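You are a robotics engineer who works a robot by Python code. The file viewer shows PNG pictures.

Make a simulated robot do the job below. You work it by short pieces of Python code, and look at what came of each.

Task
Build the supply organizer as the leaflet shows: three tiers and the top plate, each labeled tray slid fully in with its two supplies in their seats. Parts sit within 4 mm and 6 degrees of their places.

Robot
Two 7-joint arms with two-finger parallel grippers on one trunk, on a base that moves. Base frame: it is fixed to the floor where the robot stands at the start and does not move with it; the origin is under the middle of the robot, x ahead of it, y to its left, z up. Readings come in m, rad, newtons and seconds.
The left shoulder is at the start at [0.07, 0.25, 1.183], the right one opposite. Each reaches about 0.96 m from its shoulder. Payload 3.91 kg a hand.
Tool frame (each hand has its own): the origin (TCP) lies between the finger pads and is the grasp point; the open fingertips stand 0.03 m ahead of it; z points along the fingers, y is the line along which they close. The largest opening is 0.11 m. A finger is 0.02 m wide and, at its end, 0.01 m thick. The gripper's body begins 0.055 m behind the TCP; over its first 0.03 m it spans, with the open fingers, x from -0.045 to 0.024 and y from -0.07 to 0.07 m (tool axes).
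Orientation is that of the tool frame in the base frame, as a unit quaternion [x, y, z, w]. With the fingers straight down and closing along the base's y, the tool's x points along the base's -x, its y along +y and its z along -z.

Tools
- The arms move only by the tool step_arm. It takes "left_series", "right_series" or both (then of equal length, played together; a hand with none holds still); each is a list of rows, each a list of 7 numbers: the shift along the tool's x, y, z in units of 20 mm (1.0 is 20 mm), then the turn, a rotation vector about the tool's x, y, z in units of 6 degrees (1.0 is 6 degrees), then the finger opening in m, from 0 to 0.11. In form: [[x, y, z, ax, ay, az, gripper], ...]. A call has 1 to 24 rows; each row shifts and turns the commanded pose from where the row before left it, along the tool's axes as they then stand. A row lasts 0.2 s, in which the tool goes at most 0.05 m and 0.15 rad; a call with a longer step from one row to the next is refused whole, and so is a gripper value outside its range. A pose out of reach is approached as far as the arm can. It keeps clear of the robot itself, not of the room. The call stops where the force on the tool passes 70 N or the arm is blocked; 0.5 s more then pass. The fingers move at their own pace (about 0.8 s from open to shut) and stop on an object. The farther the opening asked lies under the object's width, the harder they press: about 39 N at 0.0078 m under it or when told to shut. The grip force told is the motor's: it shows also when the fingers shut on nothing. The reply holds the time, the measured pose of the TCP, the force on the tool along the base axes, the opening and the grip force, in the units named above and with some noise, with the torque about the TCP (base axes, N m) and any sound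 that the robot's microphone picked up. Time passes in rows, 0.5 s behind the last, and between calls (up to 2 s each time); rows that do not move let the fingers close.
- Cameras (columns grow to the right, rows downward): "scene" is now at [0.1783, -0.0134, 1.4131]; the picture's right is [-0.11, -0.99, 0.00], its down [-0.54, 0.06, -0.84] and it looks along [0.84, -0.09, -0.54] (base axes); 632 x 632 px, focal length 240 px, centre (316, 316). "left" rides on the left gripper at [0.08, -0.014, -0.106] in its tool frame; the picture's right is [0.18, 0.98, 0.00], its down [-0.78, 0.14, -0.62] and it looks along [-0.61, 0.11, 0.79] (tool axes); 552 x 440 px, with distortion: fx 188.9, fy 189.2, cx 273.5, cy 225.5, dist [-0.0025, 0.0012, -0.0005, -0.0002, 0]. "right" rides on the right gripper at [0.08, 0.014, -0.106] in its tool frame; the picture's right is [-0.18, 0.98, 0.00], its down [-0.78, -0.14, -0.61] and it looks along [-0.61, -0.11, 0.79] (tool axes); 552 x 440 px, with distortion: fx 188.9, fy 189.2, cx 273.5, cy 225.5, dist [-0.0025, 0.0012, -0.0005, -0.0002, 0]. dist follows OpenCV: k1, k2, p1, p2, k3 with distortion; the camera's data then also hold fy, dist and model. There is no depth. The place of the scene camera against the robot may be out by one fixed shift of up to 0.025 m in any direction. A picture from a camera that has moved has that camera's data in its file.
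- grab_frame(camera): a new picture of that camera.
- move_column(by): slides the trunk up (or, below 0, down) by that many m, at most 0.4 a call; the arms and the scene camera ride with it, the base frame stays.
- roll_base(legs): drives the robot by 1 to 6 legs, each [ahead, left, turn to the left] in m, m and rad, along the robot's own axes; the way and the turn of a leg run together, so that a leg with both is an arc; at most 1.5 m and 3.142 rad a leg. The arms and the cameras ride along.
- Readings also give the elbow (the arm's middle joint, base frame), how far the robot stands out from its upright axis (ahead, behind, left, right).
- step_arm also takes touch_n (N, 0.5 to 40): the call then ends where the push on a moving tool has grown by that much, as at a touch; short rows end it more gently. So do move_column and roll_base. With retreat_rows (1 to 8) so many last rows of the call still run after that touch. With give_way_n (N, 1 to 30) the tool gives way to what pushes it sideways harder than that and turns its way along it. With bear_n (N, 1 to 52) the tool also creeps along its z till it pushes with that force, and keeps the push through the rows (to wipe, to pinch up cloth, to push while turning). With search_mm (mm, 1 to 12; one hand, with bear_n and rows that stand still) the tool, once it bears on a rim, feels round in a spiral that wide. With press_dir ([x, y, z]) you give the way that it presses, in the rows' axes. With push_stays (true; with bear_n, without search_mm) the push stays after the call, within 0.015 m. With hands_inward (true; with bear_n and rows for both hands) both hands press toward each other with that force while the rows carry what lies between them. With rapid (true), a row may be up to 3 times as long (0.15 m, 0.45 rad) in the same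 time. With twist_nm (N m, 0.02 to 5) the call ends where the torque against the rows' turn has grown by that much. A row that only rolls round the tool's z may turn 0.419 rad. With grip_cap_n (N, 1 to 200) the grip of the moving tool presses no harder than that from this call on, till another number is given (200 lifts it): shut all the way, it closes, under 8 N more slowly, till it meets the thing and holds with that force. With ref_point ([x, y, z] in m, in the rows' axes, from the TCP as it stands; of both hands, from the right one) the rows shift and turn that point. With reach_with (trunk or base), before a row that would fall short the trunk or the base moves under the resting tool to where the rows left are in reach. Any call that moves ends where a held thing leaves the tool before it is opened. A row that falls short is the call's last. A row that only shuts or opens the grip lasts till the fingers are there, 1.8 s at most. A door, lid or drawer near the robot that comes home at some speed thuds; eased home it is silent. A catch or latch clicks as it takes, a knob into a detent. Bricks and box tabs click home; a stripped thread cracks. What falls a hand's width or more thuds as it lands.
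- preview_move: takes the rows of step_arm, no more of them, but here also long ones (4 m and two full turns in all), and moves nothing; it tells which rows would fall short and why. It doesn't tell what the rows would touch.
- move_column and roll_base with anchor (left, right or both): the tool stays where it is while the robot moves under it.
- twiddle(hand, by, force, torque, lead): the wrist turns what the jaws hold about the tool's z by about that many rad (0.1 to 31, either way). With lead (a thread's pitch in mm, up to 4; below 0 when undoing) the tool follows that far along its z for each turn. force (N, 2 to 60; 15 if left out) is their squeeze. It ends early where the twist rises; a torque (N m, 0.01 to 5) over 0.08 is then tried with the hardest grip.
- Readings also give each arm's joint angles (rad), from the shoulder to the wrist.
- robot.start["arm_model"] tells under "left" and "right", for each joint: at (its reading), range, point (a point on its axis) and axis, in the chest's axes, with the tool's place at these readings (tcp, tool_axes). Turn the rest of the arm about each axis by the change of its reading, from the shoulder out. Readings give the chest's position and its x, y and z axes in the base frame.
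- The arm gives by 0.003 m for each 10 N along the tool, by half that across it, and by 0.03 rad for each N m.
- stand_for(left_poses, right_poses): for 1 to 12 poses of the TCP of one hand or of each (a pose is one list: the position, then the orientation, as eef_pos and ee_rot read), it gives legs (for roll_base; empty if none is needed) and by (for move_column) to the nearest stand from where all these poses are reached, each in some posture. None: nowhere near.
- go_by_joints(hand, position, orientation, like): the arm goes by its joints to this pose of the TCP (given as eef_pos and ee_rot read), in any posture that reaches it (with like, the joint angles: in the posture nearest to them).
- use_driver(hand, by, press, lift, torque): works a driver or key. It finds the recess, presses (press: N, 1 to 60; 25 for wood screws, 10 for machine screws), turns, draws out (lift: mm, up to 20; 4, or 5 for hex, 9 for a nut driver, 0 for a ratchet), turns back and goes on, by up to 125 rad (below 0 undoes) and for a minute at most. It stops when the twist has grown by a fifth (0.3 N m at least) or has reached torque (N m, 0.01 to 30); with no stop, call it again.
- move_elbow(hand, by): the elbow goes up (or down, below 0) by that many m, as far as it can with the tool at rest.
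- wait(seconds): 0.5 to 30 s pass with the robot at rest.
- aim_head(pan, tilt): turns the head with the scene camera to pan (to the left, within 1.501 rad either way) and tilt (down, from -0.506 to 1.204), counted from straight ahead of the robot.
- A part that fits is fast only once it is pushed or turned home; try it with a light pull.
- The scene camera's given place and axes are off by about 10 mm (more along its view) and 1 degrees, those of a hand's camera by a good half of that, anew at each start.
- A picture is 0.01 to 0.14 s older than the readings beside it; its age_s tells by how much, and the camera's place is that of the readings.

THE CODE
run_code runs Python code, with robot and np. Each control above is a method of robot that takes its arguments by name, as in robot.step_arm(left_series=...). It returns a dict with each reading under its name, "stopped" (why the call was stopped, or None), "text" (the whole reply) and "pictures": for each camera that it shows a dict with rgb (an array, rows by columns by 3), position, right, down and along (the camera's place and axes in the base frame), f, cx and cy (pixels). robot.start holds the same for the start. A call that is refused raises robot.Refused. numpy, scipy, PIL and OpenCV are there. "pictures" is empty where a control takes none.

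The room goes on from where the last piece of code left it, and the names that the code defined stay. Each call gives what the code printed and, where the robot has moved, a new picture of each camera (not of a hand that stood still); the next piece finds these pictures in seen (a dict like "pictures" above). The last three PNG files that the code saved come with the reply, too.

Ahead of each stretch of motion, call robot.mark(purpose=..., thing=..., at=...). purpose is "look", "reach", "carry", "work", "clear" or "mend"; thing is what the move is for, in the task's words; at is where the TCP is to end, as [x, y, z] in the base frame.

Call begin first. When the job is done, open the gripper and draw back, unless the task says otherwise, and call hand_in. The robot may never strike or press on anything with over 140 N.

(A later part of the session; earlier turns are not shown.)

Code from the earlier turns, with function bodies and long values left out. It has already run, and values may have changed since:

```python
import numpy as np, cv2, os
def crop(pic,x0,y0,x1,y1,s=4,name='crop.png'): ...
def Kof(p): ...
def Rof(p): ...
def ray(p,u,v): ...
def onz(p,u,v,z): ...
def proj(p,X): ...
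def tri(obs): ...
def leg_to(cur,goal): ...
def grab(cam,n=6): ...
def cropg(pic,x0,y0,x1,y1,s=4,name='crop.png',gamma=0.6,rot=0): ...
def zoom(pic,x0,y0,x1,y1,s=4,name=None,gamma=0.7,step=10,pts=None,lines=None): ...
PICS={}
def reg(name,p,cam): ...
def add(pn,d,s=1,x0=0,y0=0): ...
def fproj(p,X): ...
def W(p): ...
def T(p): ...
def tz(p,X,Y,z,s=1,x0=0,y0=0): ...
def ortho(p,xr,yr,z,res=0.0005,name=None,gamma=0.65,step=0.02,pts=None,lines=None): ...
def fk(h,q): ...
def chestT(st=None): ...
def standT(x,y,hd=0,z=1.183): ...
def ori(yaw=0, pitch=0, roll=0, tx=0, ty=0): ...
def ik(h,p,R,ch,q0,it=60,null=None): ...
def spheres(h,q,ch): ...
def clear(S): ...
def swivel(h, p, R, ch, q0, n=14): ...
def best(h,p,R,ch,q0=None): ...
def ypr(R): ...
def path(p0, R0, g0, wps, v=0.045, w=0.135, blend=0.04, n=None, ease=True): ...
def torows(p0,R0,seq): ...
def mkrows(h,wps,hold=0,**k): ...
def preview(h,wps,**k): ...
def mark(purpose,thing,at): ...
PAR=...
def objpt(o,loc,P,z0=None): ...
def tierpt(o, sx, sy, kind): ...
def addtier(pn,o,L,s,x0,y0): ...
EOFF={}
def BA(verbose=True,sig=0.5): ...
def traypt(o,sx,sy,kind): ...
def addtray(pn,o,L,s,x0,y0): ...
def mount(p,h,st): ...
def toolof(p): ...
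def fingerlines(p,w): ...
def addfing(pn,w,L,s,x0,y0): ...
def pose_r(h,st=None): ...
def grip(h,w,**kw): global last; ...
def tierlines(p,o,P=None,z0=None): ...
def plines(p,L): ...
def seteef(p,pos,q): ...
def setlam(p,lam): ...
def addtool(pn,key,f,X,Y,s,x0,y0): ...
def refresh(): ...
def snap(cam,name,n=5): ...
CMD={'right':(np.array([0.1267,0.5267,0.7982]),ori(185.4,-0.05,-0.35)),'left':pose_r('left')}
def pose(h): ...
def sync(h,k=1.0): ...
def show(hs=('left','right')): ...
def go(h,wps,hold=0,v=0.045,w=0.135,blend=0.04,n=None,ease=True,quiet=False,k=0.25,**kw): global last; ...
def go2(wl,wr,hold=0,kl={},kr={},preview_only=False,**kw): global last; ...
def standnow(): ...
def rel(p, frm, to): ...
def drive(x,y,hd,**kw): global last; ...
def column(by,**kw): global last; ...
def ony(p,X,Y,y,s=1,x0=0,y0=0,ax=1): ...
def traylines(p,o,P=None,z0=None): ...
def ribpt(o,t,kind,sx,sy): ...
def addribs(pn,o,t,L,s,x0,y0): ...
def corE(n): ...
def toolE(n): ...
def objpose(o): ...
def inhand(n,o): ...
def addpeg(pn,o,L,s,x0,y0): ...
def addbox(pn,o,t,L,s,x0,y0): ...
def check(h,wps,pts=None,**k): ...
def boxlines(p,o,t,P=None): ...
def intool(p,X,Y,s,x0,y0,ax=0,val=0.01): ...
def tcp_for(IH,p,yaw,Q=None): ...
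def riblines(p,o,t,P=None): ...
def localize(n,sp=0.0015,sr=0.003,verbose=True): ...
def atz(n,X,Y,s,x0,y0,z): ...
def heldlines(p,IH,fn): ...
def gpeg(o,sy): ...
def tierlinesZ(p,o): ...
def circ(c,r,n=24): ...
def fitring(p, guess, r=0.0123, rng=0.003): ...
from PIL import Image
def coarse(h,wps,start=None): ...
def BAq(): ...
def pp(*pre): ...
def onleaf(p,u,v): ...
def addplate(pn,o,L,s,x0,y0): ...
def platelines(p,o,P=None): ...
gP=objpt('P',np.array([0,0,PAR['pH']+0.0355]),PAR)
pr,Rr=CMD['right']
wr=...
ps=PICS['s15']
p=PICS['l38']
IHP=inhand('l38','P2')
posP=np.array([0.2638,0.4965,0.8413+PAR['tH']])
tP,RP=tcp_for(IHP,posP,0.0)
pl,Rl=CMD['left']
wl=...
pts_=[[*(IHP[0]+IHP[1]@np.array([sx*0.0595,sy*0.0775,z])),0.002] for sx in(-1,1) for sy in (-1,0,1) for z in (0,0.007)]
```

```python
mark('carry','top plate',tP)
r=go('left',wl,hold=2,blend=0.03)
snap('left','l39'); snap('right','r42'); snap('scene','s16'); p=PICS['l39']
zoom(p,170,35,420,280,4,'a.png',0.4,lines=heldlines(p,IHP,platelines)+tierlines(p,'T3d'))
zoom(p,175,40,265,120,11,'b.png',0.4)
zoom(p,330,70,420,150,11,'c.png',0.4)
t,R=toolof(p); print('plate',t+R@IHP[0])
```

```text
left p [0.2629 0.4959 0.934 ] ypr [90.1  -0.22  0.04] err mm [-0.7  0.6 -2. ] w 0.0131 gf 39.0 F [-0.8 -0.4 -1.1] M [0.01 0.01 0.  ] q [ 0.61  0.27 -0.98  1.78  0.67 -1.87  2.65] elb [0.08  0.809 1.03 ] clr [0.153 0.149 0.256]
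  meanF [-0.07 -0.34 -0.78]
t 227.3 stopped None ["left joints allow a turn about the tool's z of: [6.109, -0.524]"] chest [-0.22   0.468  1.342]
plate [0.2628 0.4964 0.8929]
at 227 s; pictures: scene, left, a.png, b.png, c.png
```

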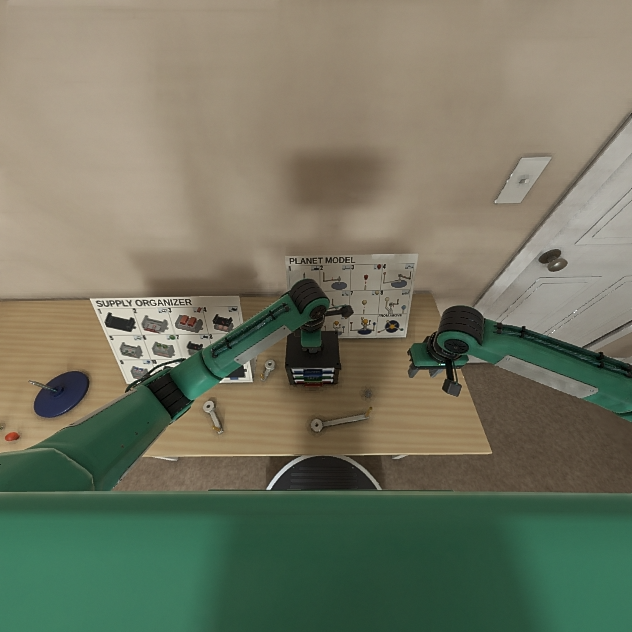

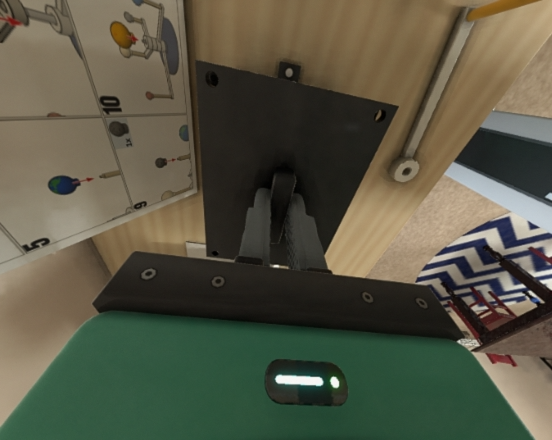

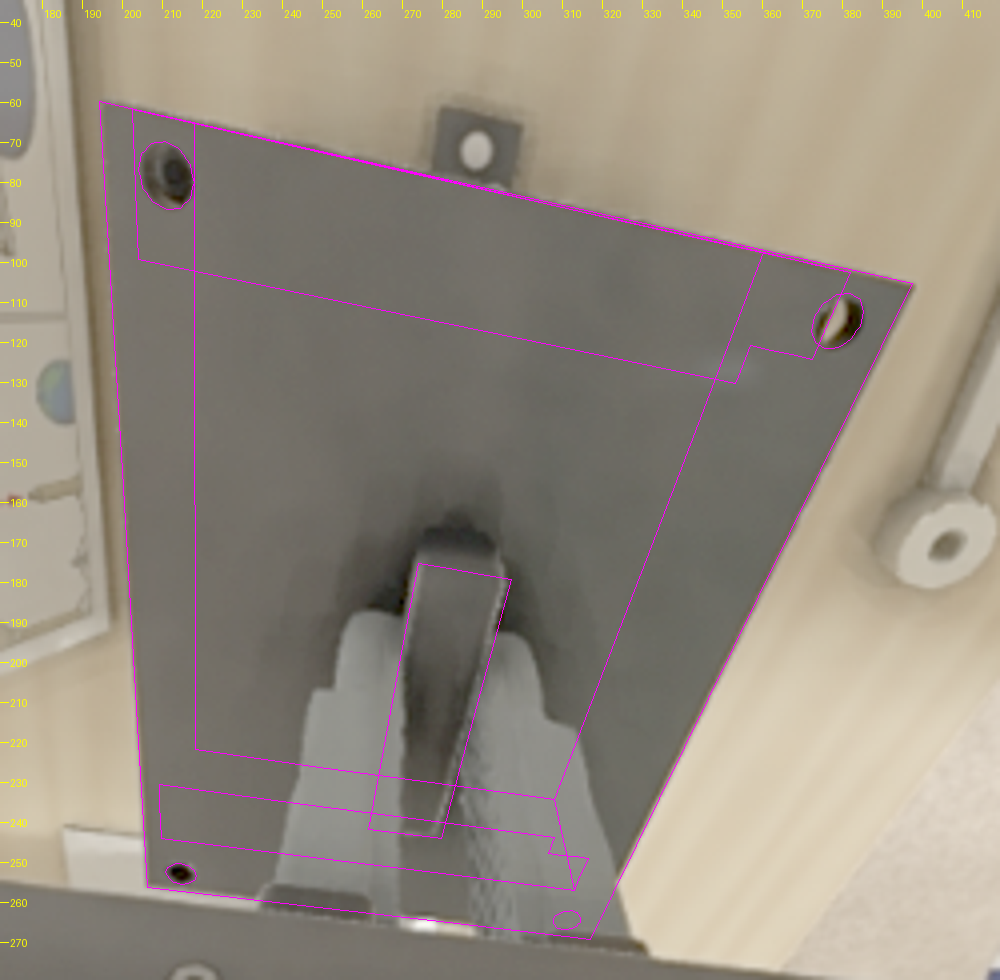

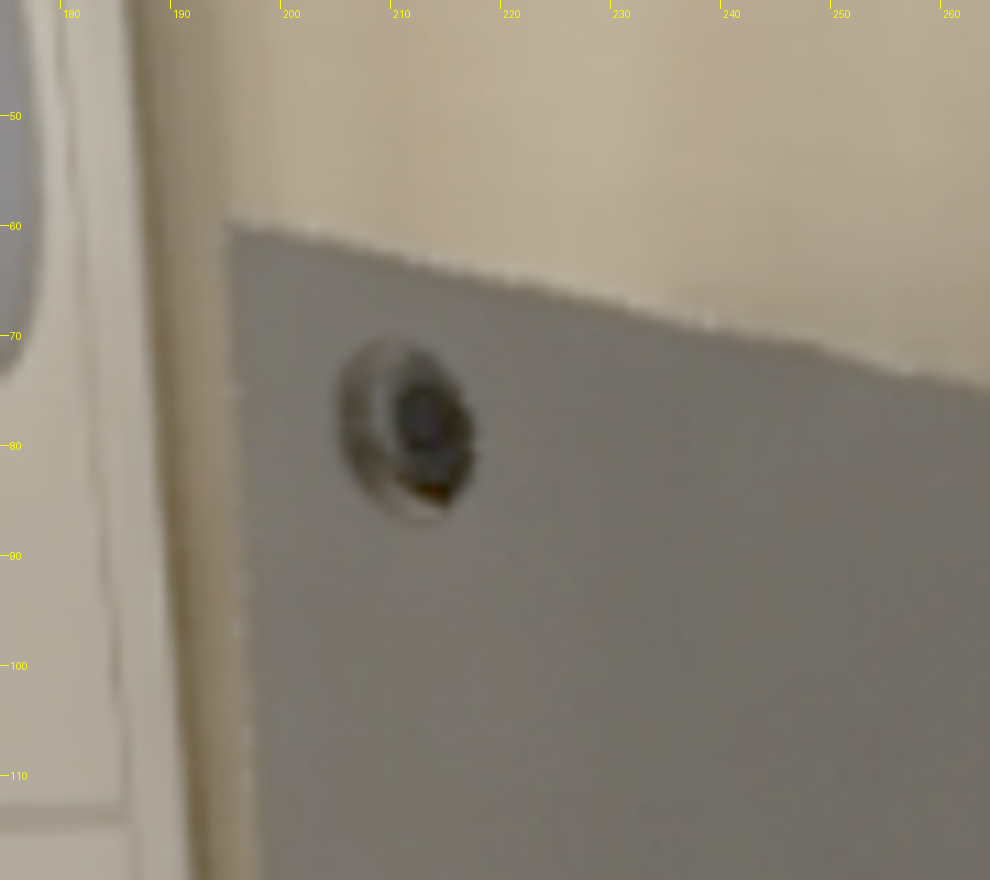

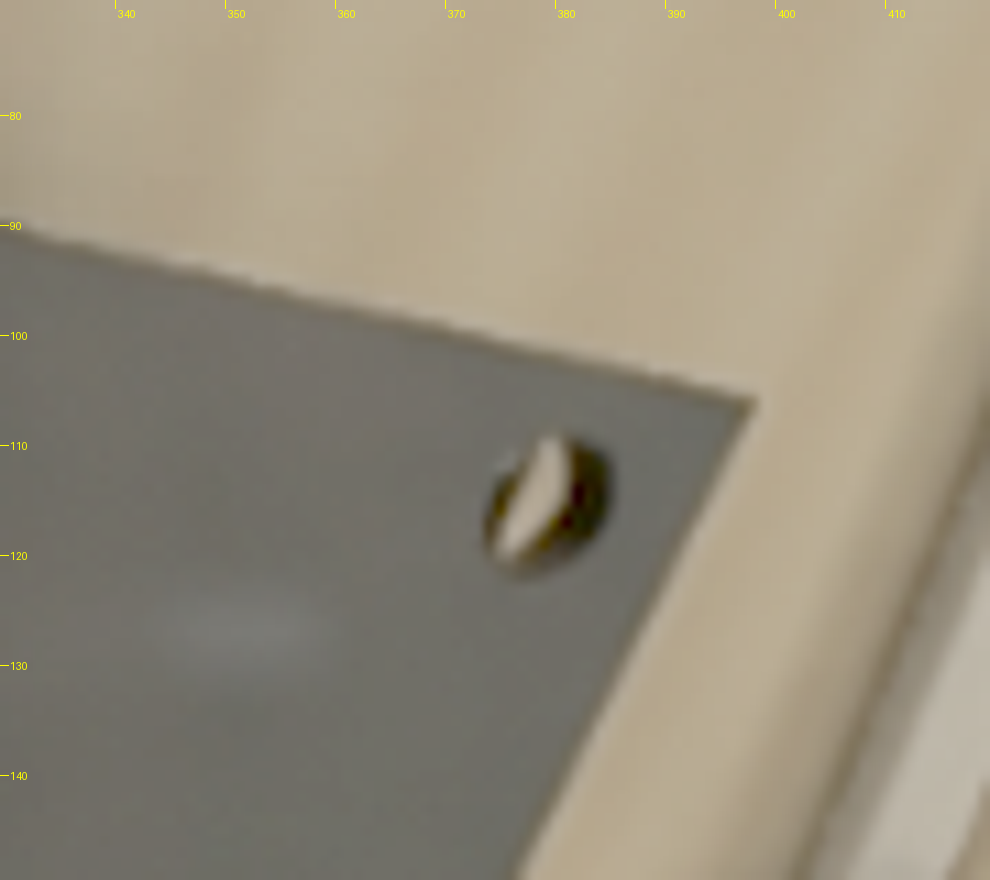

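```python
zp=0.8413+PAR['tH']+PAR['pegh']
pg=tz(p,423,418,zp,11,175,40); t,R=toolof(p)
hole=t+R@(IHP[0]+IHP[1]@np.array([PAR['hox'],-PAR['hoy'],0]))
print('peg',pg,'hole',hole,'model peg',objpt('T3d',(PAR['pegx'],-PAR['pegy'],0.046),PAR))
print('front edge seen through hole',tz(p,512,510,0.8818,11,330,70), 'model', PAR['T3d_x']-PAR['tD']/2)
Q=R@IHP[1]; print('yaw',np.degrees(np.arctan2(Q[1,0],Q[0,0])),Q[:,2],CMD['left'][0],tP)
```

```text
peg [0.3158 0.4256 0.8876] hole [0.3138 0.4258 0.8931] model peg [0.3147 0.4258 0.8873]
front edge seen through hole [0.2047 0.4272 0.8818] model 0.2046442723920493
yaw 0.14269440852331197 [0.0001 0.0026 1.    ] [0.2634 0.4954 0.9355] [0.2635 0.4952 0.9225]
at 227 s; pictures: none, as the robot has not moved
```

```python
q=tP+[0.0007,-0.0002,0]
r=go('left',[(q+[0,0,0.009],RP,None),(q+[0,0,-0.002],RP,None)],hold=2,v=0.002,touch_n=6,blend=0.002)
snap('left','l40'); snap('right','r43'); p=PICS['l40']
t,R=toolof(p); print('plate',t+R@IHP[0])
zoom(p,175,40,265,120,9,'a.png',0.4)
zoom(p,330,70,420,150,9,'b.png',0.4)
q_=PICS['r43']; zoom(q_,390,110,552,280,6,'c.png',0.5)
```

```text
left p [0.2627 0.4946 0.923 ] ypr [90.1  -0.13 -0.09] err mm [-1.6 -0.4  2.5] w 0.0131 gf 39.1 F [ 0.6 -0.8 -0.6] M [ 0.03 -0.02  0.01] q [ 0.6   0.26 -0.98  1.77  0.66 -1.86  2.64] elb [0.078 0.806 1.025] clr [0.151 0.143 0.255]
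t 229.7 stopped stopped in row 9 (left hand): the force on the tool changed by as much as was asked; the commanded pose now lies on the row's line, as far along as the tool got ["left joints allow a turn about the tool's z of: [6.109, -0.698]", "stopped in row 9 (left hand): the force on the tool changed by as much as was asked; the commanded pose now lies on the row's line, as far along as the tool got"] chest [-0.22   0.468  1.342]
plate [0.2631 0.4959 0.8825]
at 230 s; pictures: scene, left, a.png, b.png, c.png
```

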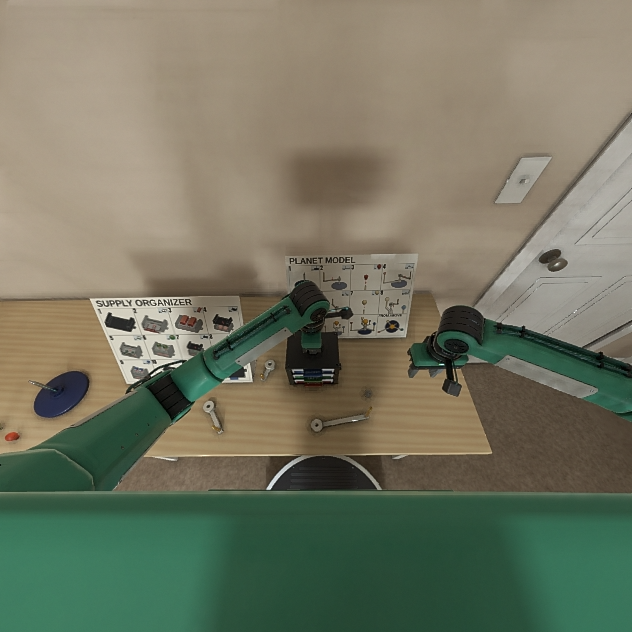

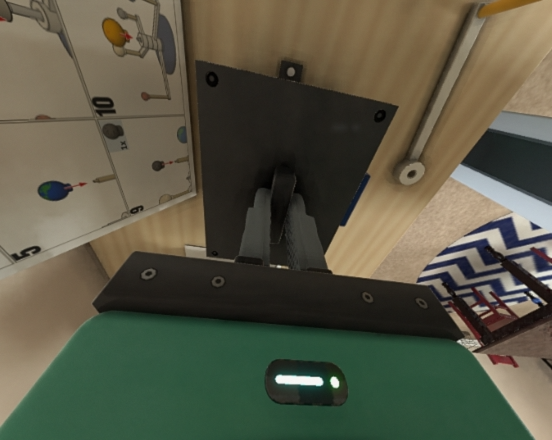

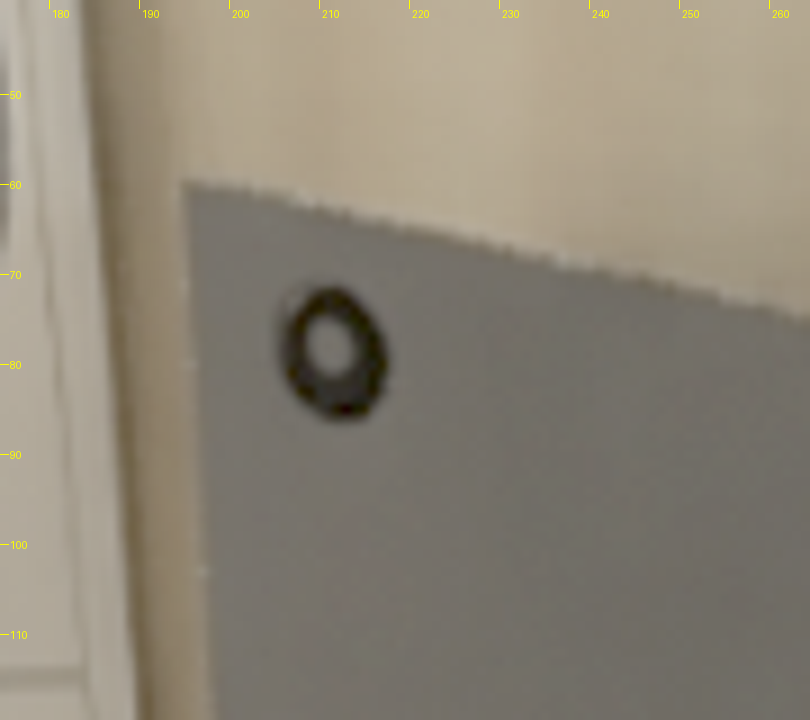

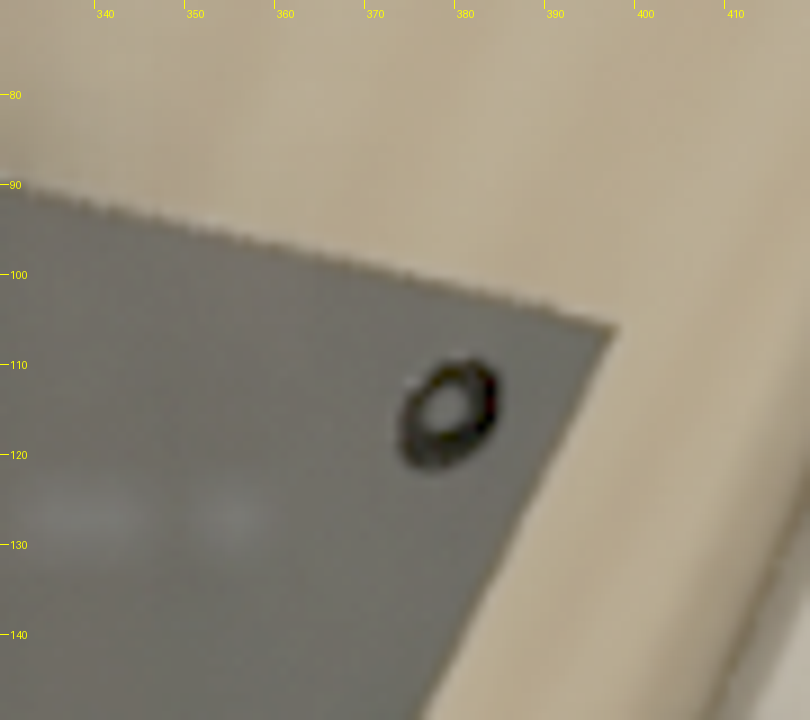

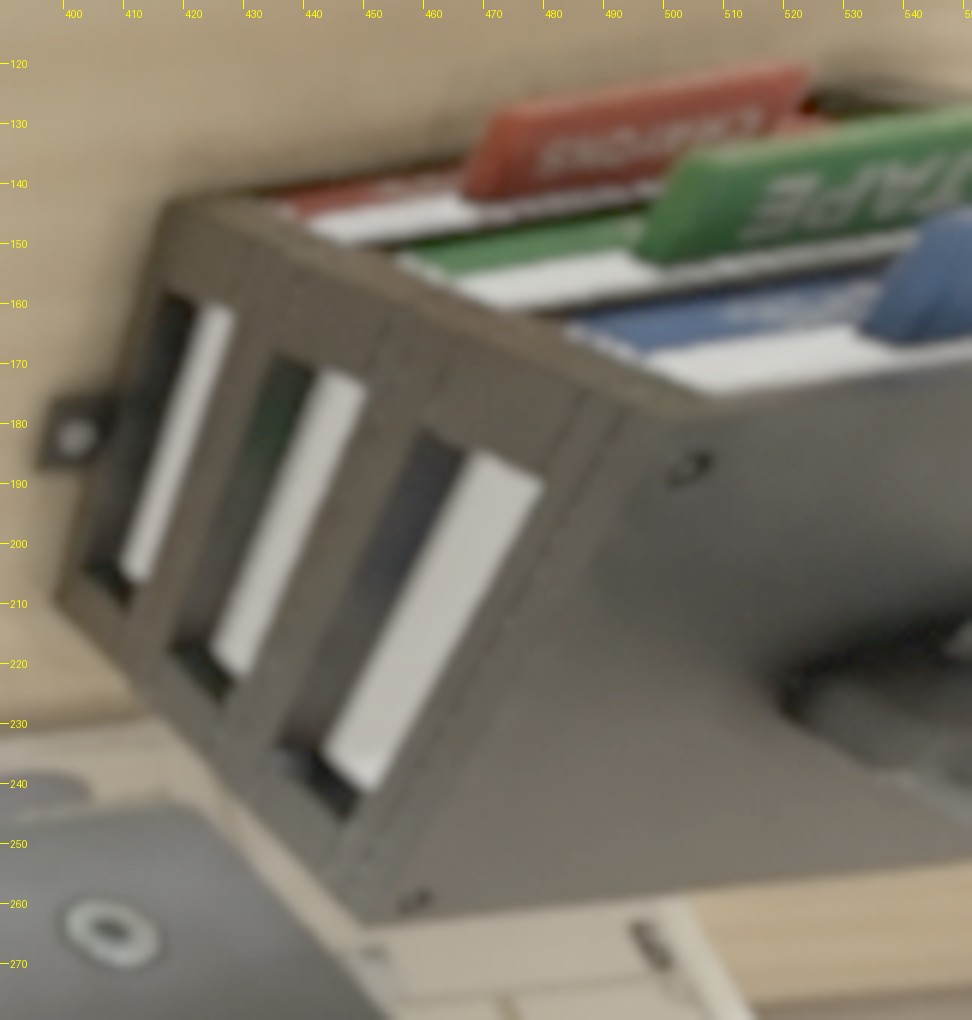

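```python
pl,Rl=CMD['left']
wl=[(np.array([pl[0],pl[1],0.975]),None,0.036),(np.array([0.19,0.58,1.0]),None,0.045),(np.array([0.13,0.72,1.0]),None,0.05)]
check('left',wl,blend=0.03); coarse('left',wl)
mark('clear','top plate',wl[-1][0])
r=grip('left',0.036)
r=go('left',wl,hold=1,blend=0.03)
snap('scene','s17',n=8); snap('right','r44'); snap('left','l41')
ps=PICS['s17']; zoom(ps,275,320,355,395,12,'a.png',0.5)
q_=PICS['r44']; zoom(q_,390,110,552,280,6,'b.png',0.5)
Image.fromarray(ps['rgb'][240:480,:]).resize((1580,600),Image.LANCZOS).save('c.png')
```

```text
9 rows; min clr [0.123 0.149 0.251] at [6 0 0] ik True q [ 0.31  0.92 -0.69  2.39  0.94 -1.82  2.64]
every row is in reach
left p [0.2626 0.4948 0.9232] ypr [90.1  -0.11  0.02] err mm [-0.1  0.1  0.2] w 0.0357 gf 0.1 F [ 0.3 -0.1  0.3] M [0.04 0.03 0.  ] q [ 0.6   0.26 -0.98  1.77  0.66 -1.86  2.64] elb [0.075 0.804 1.025] clr [0.151 0.143 0.255]
  meanF [-0.29 -0.05 -0.18]
t 230.2 stopped None ["left joints allow a turn about the tool's z of: [6.109, -0.698]"] chest [-0.22   0.468  1.342]
left p [0.1307 0.7197 1.002 ] ypr [89.98  0.22 -0.04] err mm [ 0.7 -0.3  2. ] w 0.0502 gf 0.0 F [0.2 0.  0.4] M [ 0.03 -0.01  0.02] q [ 0.39  0.97 -0.78  2.4   0.97 -1.78  2.68] elb [-0.046  1.039  1.128] clr [0.155 0.328 0.387]
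t 233.0 stopped None ["left joints allow a turn about the tool's z of: [5.934, -0.524]"] chest [-0.221  0.468  1.343]
at 233 s; pictures: scene, left, a.png, b.png, c.png
```

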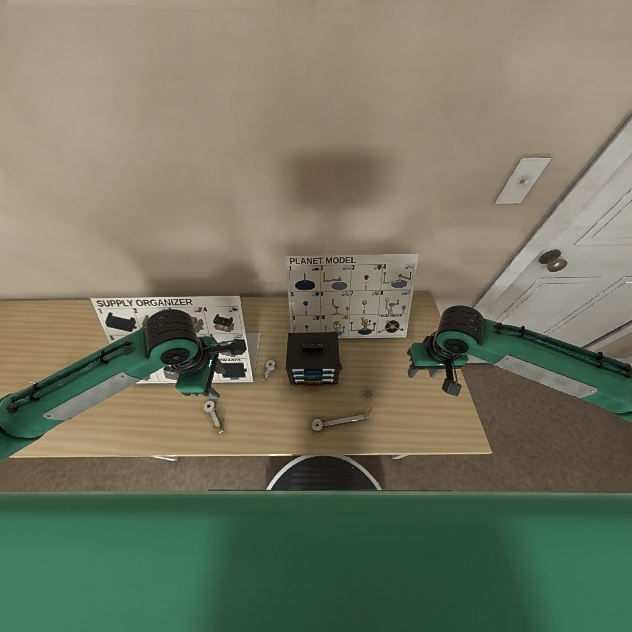

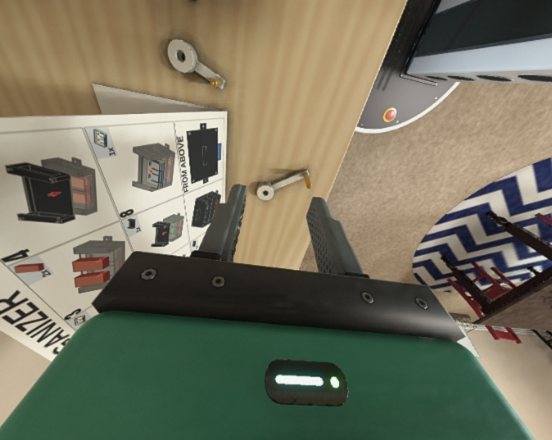

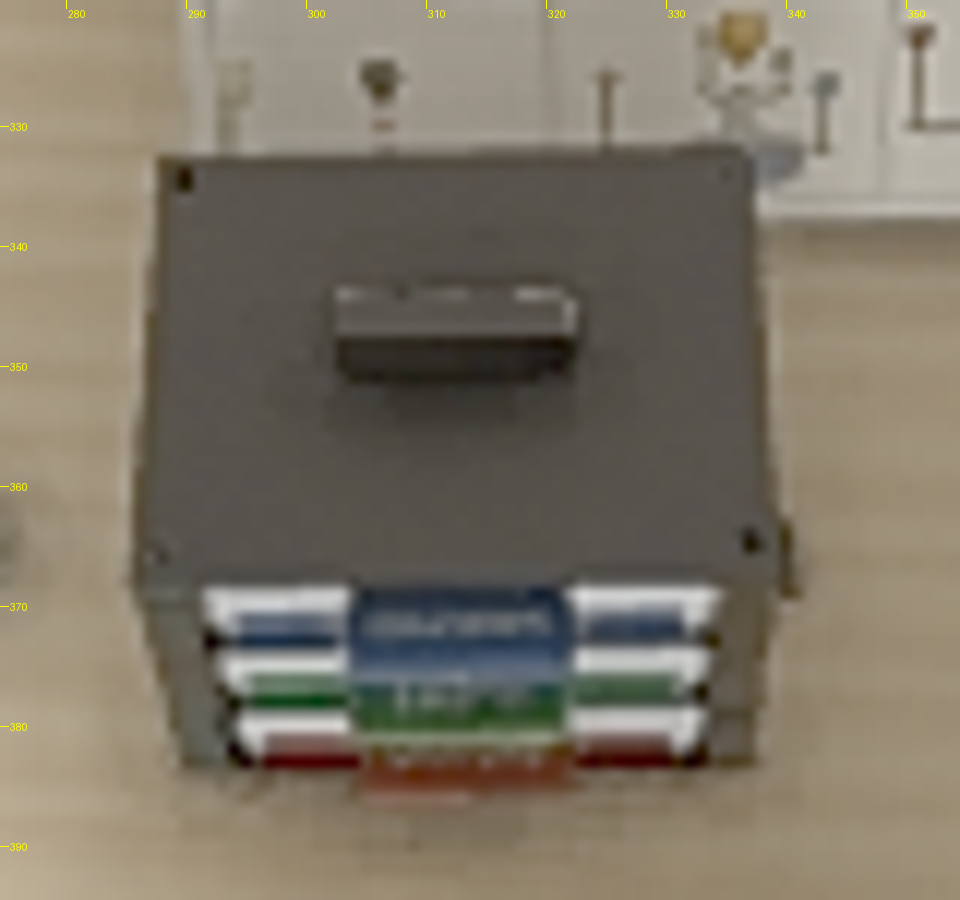

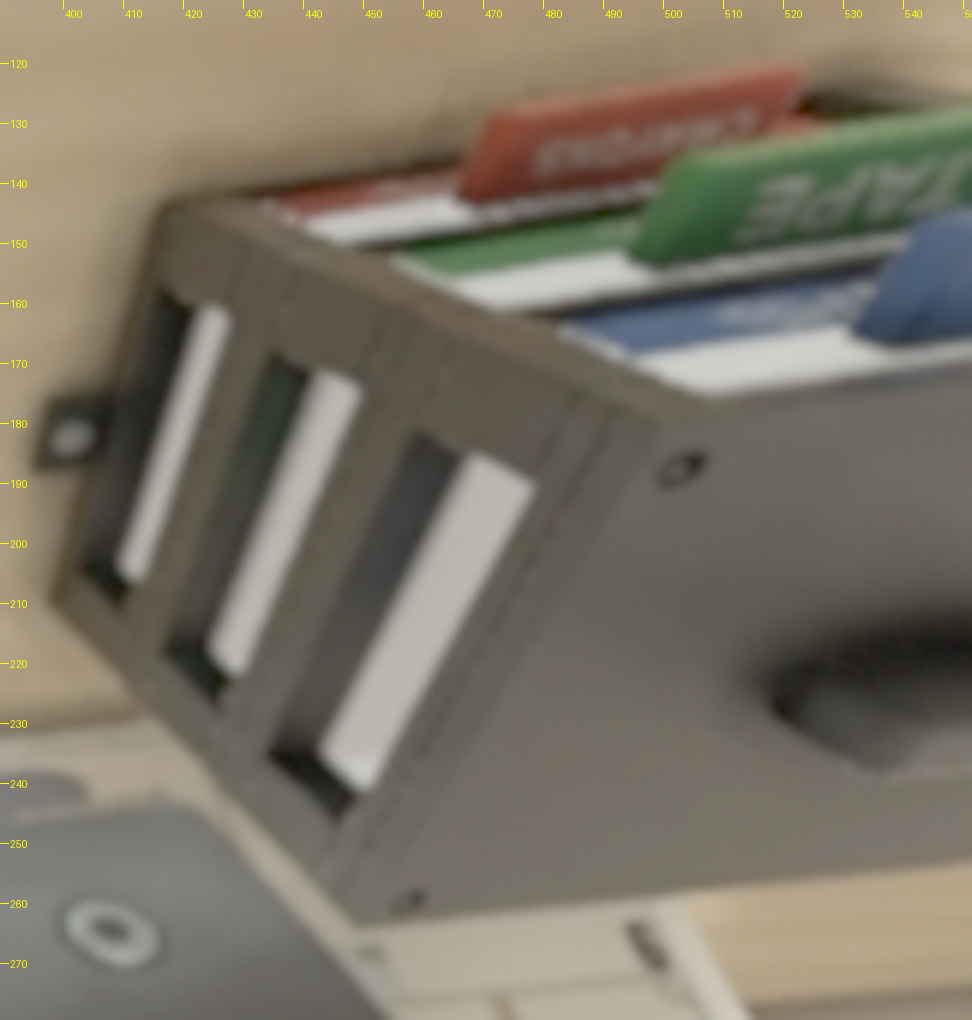

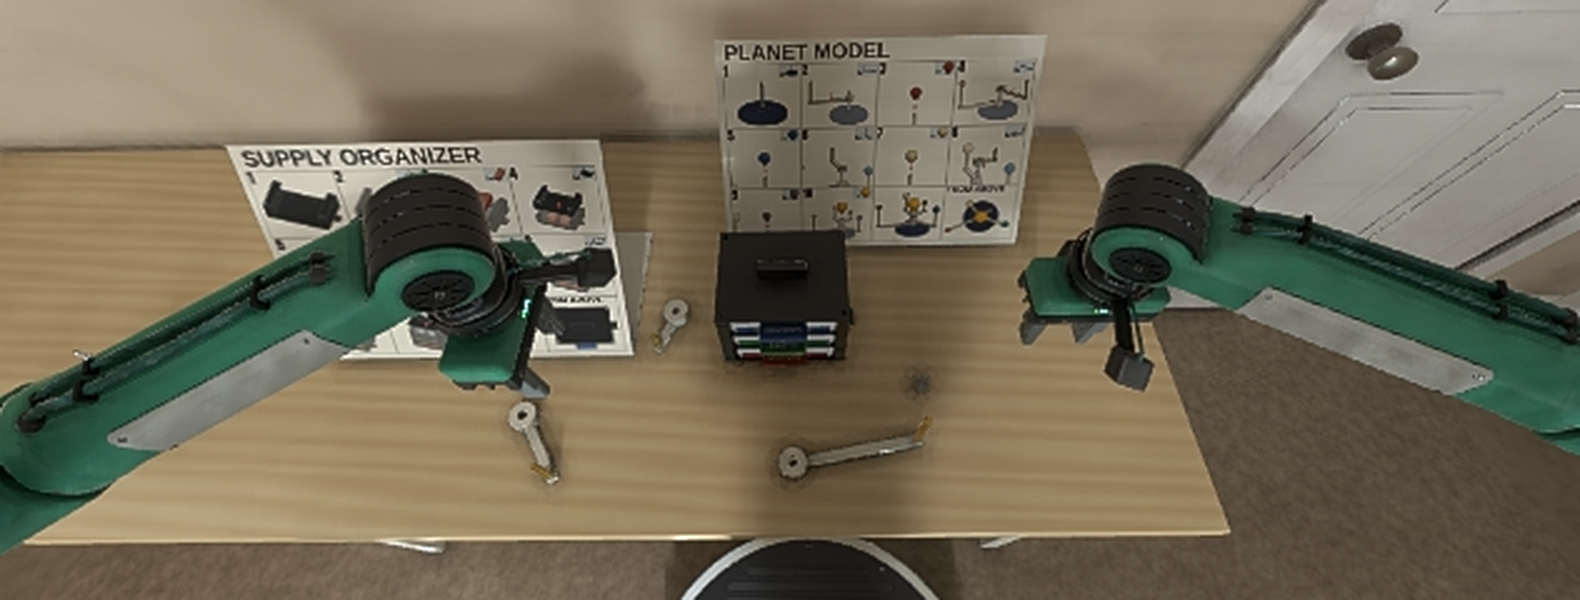

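```python
q_=PICS['r44']
PAR_=dict(PAR); PAR_.update(Pf_x=0.2635,Pf_y=0.4962,Pf_a=0.0,Pf_z=0.8818)
def tabl(o):
    x0=-PAR['yD']/2; x1=x0-PAR['tabx']; w=PAR['tabw']/2; z=PAR['tabz']
    return plines(q_,[[objpt(o,v,PAR) for v in [(x0,-w,z),(x1,-w,z),(x1,w,z),(x0,w,z)]]])
zoom(q_,390,110,552,280,6,'a.png',0.5,lines=tabl('C3')+tabl('G3')+tabl('E6')+platelines(q_,'Pf',PAR_)[:1]+tierlines(q_,'B')[:1])
for o,(u,v) in {'C3':(490,112),'G3':(676,160),'E6':(908,220)}.items():
    z=PAR[o+'_z']+PAR['tabz']; print(o,np.round(tz(q_,u,v,z,6,390,110),4),'expected',np.round(objpt(o,(-PAR['yD']/2-PAR['tabx'],-PAR['tabw']/2,PAR['tabz']),PAR),4))
```

```text
C3 [0.1864 0.4619 0.79  ] expected [0.1879 0.4691 0.79  ]
G3 [0.1866 0.4617 0.8308] expected [0.1876 0.4687 0.8308]
E6 [0.1853 0.4575 0.8715] expected [0.1887 0.468  0.8715]
at 233 s; pictures: a.png
```

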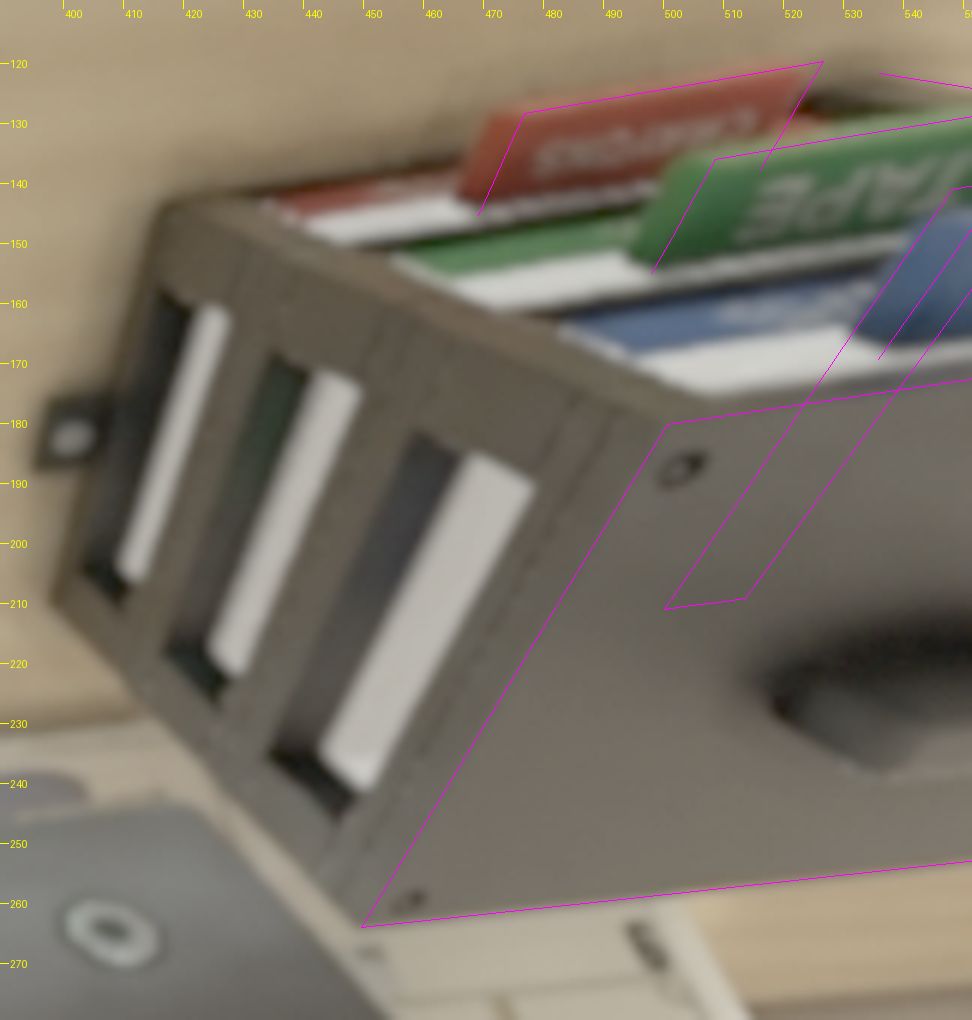

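Request:
hand_in()

```text
Handed in.
```

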